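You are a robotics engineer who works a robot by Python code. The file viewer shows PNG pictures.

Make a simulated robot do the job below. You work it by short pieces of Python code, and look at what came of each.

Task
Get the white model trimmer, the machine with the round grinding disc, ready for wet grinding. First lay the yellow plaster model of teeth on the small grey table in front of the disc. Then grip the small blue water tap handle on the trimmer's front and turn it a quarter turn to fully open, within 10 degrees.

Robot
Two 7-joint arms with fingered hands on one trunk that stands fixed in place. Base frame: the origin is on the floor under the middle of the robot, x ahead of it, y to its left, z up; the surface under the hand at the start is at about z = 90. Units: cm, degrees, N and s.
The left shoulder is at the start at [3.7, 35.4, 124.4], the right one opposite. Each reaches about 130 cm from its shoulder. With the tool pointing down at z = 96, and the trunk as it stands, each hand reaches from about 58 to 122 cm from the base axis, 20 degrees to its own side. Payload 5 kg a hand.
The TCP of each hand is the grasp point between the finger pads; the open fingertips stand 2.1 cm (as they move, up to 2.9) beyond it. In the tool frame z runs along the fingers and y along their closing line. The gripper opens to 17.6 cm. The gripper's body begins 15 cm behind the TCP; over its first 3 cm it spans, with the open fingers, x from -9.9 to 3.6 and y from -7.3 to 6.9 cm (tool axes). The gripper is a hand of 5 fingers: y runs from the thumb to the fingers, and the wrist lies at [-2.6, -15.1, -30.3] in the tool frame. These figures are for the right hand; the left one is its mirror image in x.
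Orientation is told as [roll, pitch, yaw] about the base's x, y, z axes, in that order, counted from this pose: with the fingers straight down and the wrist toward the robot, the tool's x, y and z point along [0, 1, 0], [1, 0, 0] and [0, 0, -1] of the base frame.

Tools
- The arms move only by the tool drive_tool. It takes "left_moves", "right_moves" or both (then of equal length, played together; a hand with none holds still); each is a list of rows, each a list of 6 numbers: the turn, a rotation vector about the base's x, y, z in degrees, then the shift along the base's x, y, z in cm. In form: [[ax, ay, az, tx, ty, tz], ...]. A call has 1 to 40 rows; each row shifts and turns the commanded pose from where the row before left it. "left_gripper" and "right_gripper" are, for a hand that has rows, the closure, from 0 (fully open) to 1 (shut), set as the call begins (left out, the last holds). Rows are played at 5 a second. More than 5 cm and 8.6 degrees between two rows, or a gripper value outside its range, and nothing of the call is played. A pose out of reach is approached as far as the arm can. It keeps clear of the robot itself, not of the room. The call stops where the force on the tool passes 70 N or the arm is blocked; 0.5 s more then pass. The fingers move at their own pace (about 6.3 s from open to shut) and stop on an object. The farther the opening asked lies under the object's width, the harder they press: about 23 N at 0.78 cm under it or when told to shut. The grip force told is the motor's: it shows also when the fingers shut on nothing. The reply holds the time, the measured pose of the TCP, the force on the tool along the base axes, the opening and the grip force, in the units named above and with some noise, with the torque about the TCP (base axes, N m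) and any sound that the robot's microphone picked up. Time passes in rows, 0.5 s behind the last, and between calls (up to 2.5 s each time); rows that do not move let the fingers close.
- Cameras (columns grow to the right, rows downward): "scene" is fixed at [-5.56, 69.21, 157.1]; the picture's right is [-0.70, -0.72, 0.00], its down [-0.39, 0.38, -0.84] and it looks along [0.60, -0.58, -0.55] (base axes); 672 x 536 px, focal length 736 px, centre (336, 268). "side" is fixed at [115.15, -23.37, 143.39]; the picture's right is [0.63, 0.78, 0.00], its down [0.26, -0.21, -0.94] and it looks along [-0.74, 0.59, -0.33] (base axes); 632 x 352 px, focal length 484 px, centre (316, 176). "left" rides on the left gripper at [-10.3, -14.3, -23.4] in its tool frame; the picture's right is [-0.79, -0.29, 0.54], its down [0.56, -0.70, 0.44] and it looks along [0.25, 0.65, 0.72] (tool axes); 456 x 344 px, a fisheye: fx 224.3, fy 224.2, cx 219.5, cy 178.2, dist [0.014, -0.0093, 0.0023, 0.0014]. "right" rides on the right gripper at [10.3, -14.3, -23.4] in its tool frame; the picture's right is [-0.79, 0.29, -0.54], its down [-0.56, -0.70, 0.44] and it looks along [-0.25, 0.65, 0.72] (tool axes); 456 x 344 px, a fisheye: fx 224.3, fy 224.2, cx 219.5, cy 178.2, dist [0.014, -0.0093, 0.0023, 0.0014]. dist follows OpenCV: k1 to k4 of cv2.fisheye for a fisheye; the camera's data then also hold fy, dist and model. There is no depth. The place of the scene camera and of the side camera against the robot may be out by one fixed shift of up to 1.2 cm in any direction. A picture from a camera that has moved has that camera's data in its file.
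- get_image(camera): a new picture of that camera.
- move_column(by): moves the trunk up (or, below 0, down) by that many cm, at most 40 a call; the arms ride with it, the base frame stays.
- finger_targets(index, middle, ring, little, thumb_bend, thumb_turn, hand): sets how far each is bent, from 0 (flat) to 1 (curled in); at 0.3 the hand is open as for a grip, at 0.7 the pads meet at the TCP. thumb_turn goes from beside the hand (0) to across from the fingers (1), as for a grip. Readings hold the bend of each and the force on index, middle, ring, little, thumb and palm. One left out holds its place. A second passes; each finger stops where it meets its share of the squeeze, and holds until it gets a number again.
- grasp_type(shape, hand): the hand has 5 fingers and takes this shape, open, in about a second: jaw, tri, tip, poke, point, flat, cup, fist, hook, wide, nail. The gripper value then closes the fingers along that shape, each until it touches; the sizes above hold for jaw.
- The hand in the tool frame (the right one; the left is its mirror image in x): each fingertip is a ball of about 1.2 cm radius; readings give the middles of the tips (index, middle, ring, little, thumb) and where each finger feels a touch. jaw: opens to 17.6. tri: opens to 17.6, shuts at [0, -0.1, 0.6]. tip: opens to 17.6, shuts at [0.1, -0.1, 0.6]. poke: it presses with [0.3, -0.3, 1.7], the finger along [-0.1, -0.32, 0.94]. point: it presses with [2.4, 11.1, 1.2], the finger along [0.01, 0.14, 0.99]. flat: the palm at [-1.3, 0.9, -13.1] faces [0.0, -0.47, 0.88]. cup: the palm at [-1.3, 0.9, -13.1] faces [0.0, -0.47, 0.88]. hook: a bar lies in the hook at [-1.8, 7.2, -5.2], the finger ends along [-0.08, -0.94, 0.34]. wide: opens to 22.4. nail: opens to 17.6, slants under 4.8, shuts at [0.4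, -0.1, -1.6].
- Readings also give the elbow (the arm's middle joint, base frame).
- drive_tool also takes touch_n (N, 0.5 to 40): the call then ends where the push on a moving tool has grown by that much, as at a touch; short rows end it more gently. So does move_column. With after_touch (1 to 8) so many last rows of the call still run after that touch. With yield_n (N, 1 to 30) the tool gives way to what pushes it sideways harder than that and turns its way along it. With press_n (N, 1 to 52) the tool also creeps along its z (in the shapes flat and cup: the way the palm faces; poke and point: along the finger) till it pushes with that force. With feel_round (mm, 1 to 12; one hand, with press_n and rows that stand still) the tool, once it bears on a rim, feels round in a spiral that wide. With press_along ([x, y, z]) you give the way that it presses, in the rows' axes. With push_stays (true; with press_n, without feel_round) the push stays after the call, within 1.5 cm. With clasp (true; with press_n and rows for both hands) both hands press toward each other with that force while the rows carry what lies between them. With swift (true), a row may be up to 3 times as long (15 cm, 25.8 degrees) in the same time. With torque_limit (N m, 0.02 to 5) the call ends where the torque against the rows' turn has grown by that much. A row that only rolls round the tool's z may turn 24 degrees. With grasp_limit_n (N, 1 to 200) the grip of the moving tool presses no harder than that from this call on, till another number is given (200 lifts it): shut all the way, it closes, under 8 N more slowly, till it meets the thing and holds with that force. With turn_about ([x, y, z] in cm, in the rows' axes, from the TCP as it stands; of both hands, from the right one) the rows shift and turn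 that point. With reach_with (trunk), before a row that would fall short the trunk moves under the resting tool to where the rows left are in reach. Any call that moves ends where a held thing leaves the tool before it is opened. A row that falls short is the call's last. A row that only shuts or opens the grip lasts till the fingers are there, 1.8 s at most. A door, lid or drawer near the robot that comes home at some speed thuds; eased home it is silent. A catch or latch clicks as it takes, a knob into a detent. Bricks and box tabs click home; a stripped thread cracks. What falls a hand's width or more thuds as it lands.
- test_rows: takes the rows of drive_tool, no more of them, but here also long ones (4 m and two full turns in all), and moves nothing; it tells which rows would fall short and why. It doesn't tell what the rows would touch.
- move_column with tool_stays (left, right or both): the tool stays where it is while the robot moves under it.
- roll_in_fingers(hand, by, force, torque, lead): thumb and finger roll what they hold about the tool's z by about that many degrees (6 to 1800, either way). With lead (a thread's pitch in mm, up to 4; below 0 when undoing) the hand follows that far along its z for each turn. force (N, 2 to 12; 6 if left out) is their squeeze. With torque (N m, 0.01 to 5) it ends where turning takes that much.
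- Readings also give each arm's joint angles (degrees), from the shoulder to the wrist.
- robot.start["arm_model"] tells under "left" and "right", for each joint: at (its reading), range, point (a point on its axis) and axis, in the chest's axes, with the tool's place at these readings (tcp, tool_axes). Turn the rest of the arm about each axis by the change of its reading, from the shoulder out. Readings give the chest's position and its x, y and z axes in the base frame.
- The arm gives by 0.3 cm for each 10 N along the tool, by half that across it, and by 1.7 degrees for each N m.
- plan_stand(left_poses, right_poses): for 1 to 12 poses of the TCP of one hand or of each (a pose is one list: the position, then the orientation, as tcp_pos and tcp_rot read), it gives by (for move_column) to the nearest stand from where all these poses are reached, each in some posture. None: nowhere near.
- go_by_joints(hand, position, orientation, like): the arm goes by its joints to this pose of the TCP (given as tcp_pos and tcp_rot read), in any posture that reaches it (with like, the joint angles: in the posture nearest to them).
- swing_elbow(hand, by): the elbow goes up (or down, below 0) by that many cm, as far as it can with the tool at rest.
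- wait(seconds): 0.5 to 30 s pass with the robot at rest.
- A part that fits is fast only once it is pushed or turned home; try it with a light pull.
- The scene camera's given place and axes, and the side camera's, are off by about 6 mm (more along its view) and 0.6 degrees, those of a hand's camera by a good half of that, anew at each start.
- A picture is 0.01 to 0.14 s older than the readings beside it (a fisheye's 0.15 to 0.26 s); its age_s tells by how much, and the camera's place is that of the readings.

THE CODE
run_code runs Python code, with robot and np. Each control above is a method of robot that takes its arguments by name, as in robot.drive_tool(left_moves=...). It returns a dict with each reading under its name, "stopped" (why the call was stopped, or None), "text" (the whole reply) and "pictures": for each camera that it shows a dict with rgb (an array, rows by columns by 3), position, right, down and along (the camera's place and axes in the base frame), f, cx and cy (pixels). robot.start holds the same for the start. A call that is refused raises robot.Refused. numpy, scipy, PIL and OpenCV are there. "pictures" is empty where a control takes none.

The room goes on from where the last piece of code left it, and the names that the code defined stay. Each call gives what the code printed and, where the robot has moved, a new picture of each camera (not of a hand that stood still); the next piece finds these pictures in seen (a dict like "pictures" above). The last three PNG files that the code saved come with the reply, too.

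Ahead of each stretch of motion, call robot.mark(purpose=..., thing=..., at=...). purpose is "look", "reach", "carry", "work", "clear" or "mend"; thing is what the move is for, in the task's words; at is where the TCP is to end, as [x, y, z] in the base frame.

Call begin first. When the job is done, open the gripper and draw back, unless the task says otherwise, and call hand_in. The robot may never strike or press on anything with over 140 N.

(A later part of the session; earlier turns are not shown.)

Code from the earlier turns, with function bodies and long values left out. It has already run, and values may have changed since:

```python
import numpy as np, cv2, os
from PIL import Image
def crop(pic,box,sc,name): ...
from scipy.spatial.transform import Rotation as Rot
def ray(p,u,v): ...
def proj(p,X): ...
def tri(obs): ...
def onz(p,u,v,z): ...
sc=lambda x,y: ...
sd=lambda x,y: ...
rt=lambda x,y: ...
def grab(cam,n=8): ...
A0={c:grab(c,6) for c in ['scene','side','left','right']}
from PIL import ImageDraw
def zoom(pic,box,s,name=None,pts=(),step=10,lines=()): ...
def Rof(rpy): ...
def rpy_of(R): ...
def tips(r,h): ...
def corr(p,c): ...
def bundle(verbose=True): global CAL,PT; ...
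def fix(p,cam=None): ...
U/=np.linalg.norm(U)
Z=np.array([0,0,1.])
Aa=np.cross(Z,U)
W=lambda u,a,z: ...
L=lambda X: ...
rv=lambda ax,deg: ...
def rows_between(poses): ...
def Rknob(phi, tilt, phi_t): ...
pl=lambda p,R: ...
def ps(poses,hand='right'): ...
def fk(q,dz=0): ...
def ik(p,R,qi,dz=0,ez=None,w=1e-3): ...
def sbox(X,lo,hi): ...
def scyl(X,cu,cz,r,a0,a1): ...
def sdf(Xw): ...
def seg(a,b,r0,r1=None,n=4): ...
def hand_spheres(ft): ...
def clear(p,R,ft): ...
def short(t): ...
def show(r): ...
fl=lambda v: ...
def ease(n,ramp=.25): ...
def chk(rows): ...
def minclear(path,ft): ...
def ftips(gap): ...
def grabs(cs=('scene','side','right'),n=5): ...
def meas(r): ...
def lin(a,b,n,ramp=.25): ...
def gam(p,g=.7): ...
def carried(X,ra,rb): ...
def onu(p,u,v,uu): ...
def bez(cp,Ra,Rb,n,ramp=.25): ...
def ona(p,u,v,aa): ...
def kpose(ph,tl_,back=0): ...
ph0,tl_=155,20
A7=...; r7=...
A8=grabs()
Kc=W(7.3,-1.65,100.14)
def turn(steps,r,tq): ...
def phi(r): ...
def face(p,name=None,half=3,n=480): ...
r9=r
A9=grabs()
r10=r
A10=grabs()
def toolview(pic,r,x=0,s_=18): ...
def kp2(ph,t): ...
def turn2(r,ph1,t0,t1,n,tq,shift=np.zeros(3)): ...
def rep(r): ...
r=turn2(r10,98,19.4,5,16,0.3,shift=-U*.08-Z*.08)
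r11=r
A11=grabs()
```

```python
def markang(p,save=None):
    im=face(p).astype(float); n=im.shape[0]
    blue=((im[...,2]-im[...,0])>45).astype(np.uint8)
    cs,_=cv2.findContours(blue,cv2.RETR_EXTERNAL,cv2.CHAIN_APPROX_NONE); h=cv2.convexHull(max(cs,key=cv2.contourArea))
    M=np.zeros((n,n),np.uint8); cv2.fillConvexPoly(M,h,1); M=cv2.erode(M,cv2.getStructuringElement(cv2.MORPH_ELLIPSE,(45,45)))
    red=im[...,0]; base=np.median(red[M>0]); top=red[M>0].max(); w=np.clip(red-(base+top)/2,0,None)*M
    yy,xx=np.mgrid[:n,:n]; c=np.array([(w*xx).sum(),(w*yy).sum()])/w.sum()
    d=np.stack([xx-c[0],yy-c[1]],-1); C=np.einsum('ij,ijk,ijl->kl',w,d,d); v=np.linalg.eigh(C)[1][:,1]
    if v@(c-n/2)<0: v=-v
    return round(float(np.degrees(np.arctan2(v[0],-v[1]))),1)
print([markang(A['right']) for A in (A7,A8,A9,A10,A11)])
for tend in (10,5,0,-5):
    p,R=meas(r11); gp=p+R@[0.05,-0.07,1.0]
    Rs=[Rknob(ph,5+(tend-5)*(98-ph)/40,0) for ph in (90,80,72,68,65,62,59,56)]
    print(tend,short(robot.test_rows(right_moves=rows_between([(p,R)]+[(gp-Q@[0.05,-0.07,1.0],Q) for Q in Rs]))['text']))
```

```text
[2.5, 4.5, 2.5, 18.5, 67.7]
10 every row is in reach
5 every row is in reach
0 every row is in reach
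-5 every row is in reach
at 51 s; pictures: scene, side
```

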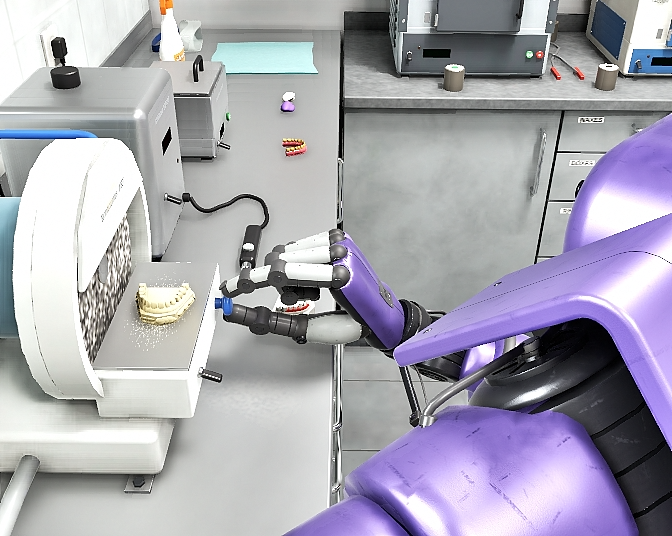

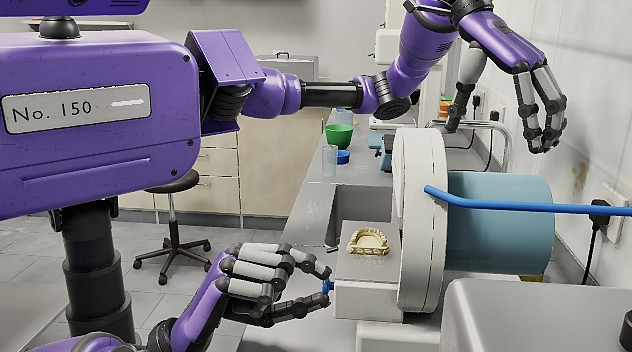

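```python
r=turn2(r11,65,5,0,14,0.17); show(r); rep(r); r12=r
A12=grabs(); print(markang(A12['right']))
Image.fromarray(np.hstack([face(A11['right']),face(A12['right'])])).save('a.png')
```

```text
t 54.1 stopped None L [  7.58  -2.83 100.14] pos [ 60.64  21.96 100.14] rot [90.1, -65.4, -44.8]
   ft_force [-3.2, -6.6, -4.2]
   torque [-0.09, -0.09, 0.04]
   finger_gap 2.44
   grip_force 14.1
   shape tip
   bend [0.66, 1.0, 1.0, 1.0, 0.64, 1.0]
   finger forces [10.5, 0.0, 0.0, 0.0, 12.9, 0.0]
   fingertips [[0.03, 2.06, 0.64], [-1.5, -0.52, -10.34], [-4.43, -0.62, -11.47], [-6.51, -0.89, -12.32], [-0.23, -2.63, 0.42]]
   touch [[0.26, 1.2, 0.99], None, None, None, [0.05, -1.61, 0.93]]
   joint angles [-7.0, -13.5, -38.1, 107.2, -8.5, 18.3, 18.4]
   elbow [-2.77, -21.62, 76.66]
   right joints allow a turn about the tool's z of [0.0, -190.0]
   chest position [3.42, 0.12, 124.34]
   heard click
phi 65.4 axis torque -0.127 F in L [ 2.39 -6.93 -4.2 ] grip pt [  7.5   -1.83 100.1 ]
-71.6
at 54 s; pictures: scene, right, side, a.png
```

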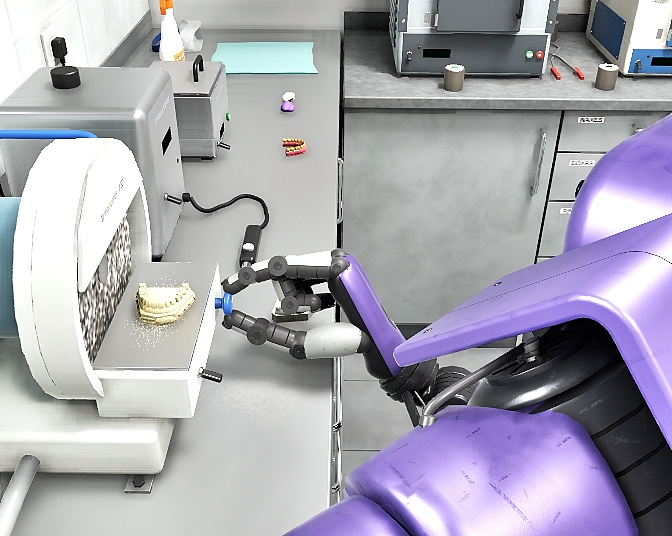

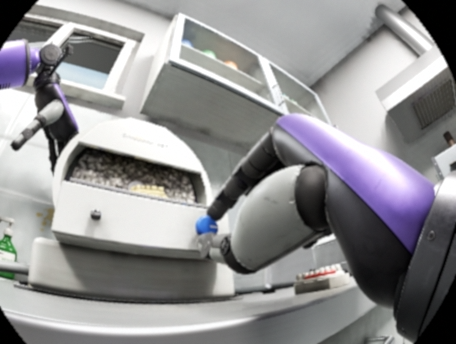

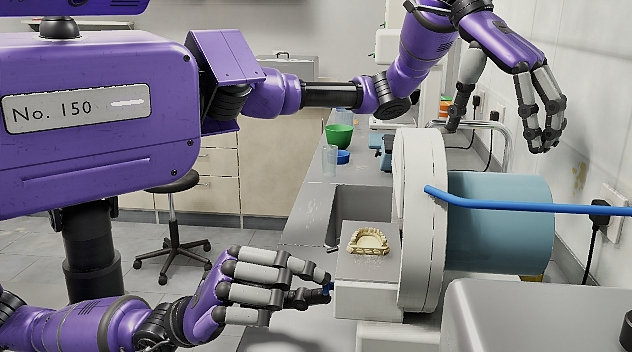

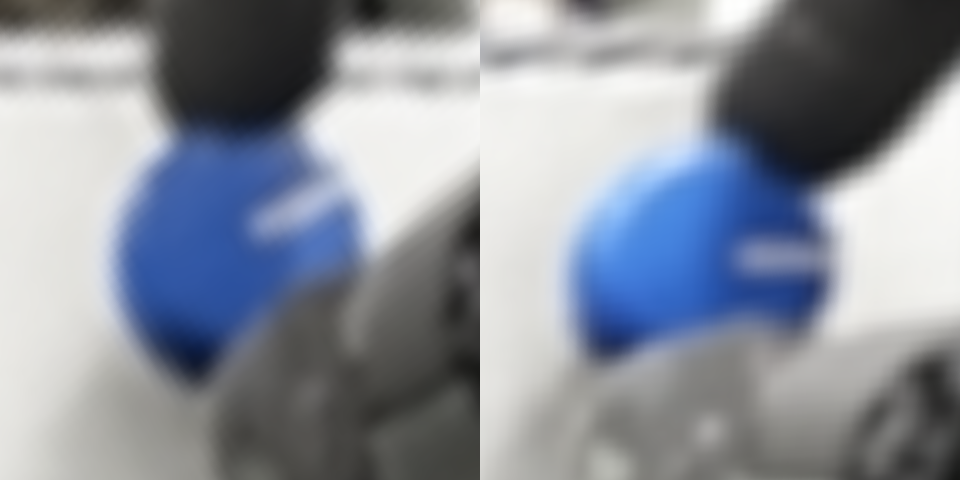

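```python
p,R=meas(r12); endp=W(8,-12,112); Rend=Rknob(105,5,0)
pc=bez([p,p-Aa*5,W(7.8,-10,104),endp],R,R,14)
v=Rot.from_matrix(Rend@R.T).as_rotvec(); fs=np.r_[np.zeros(5),ease(10,.3)]
pc=[(a,Rot.from_rotvec(v*f).as_matrix()@R) for (a,_),f in zip(pc,fs)]
rows=rows_between(pc); print(chk(rows),minclear(pc,r7['right_fingertips'])); tt=robot.test_rows(right_moves=rows)['text']; print(short(tt))
if tt.startswith('every row'):
    robot.mark(purpose='clear',thing='blue water tap handle',at=fl(endp))
    r=robot.drive_tool(right_moves=[[0]*6]*4,right_gripper=0.67); print(r['stopped'],r['right_finger_gap'],r['right_finger forces'],r['right_ft_force'],r.get('heard'))
    if r['right_finger_gap']>5 and max(r['right_finger forces'])<1:
        r=robot.drive_tool(right_moves=rows)
    show(r); r13=r; A13=grabs()
    Image.fromarray(np.hstack([face(A7['right']),face(A13['right'])])).save('a.png')
    zoom(gam(A13['scene'],1),(80,240,330,420),4.5,'b.png')
    zoom(gam(A13['side'],1),(290,210,420,320),7,'c.png')
```

```text
(14, np.float64(5.17), np.float64(1.45)) {'bench': 1.5, 'table': 0.9, 'housing': 10.2, 'lever': 11.1, 'white': 1.8, 'grey': 26.6, 'knob': 1.4}
every row is in reach
None 5.74 [0.1, 0.1, 0.1, 0.2, 0.1, 0.0] [0.8, 1.0, -0.1] None
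t 61.2 stopped None L [  8.15 -11.99 112.09] pos [ 54.58  15.07 112.09] rot [-85.2, -75.3, 135.0]
   ft_force [-0.4, 0.1, -0.3]
   torque [0.04, 0.0, -0.03]
   finger_gap 5.76
   grip_force 0.0
   shape tip
   bend [0.56, 0.93, 0.95, 0.96, 0.57, 1.0]
   finger forces [0.0, 0.0, 0.1, 0.1, 0.0, 0.1]
   fingertips [[0.04, 4.21, 0.63], [-1.6, -0.7, -8.35], [-4.24, -1.21, -9.7], [-6.44, -1.48, -10.72], [0.01, -4.35, 0.55]]
   joint angles [16.4, 15.9, -47.6, 128.6, 6.6, 2.0, -1.1]
   elbow [16.45, -46.35, 77.39]
   right joints allow a turn about the tool's z of [50.0, -170.0]
   chest position [3.42, 0.14, 124.32]
at 61 s; pictures: scene, right, side, a.png, b.png, c.png
```

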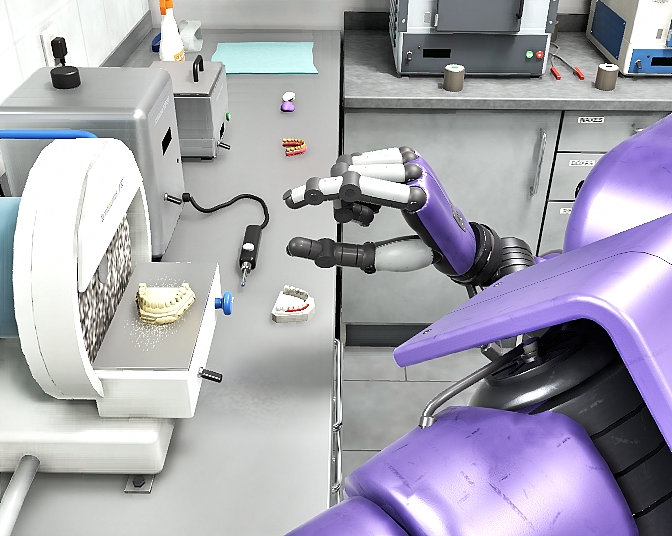

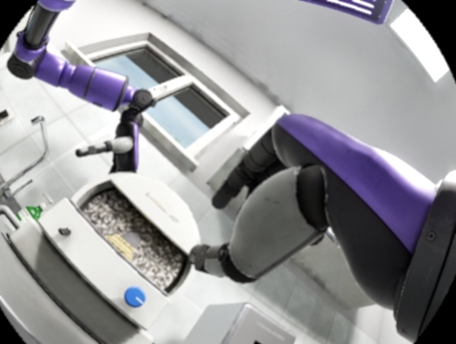

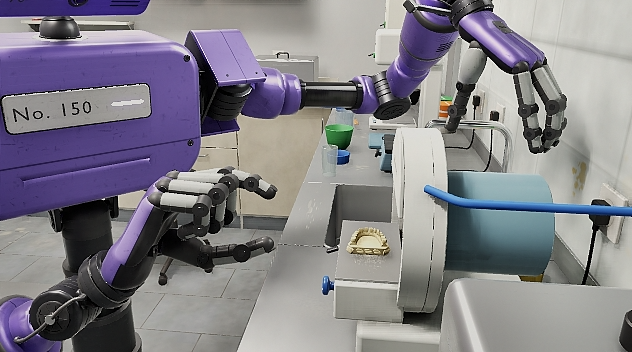

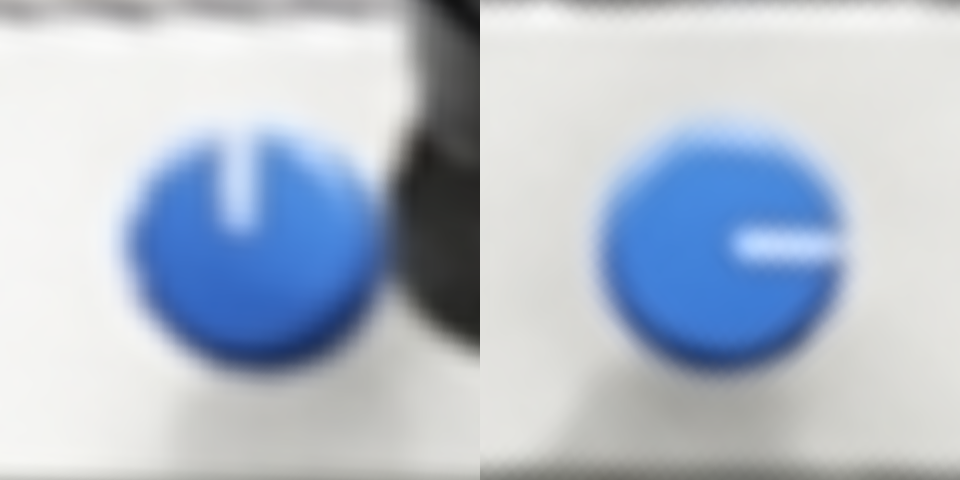

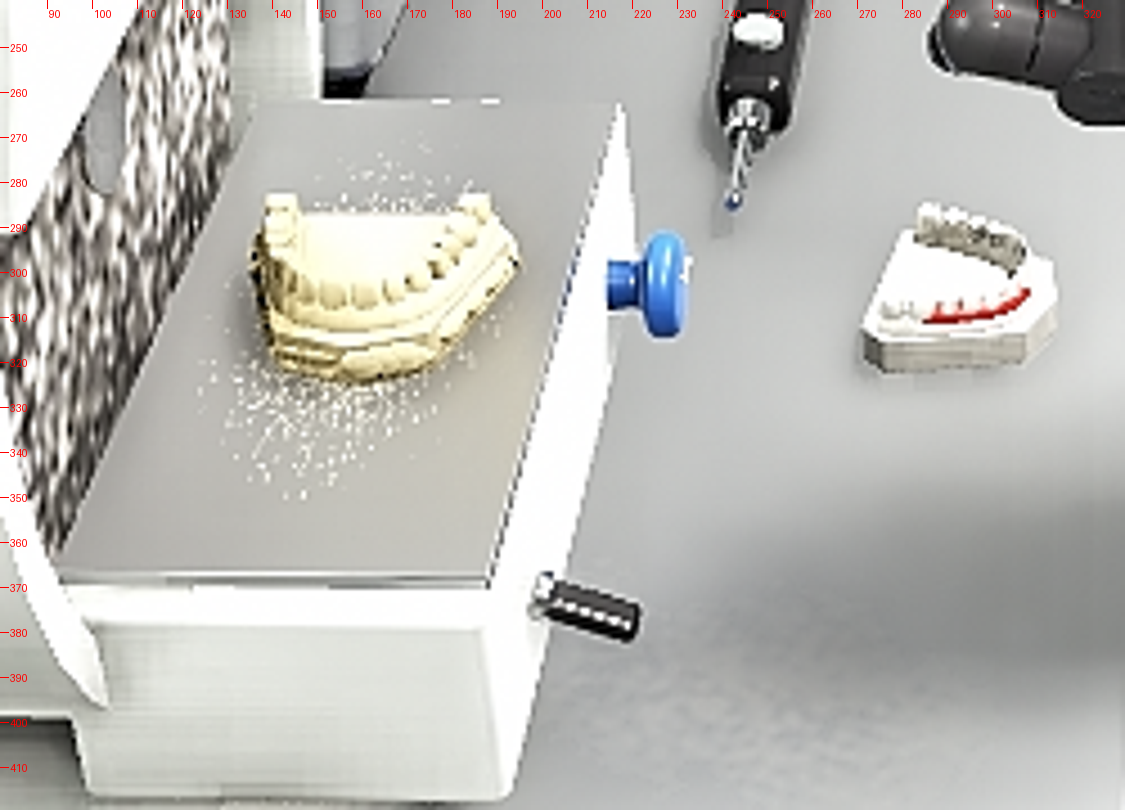

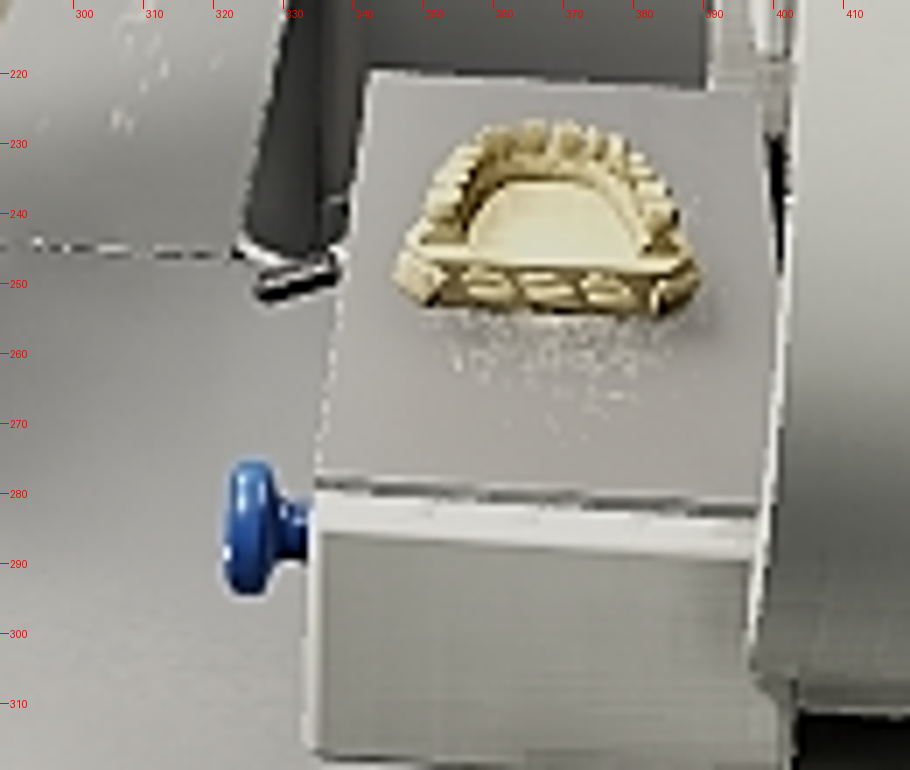

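Request:
hand_in()

```text
Handed in.
```

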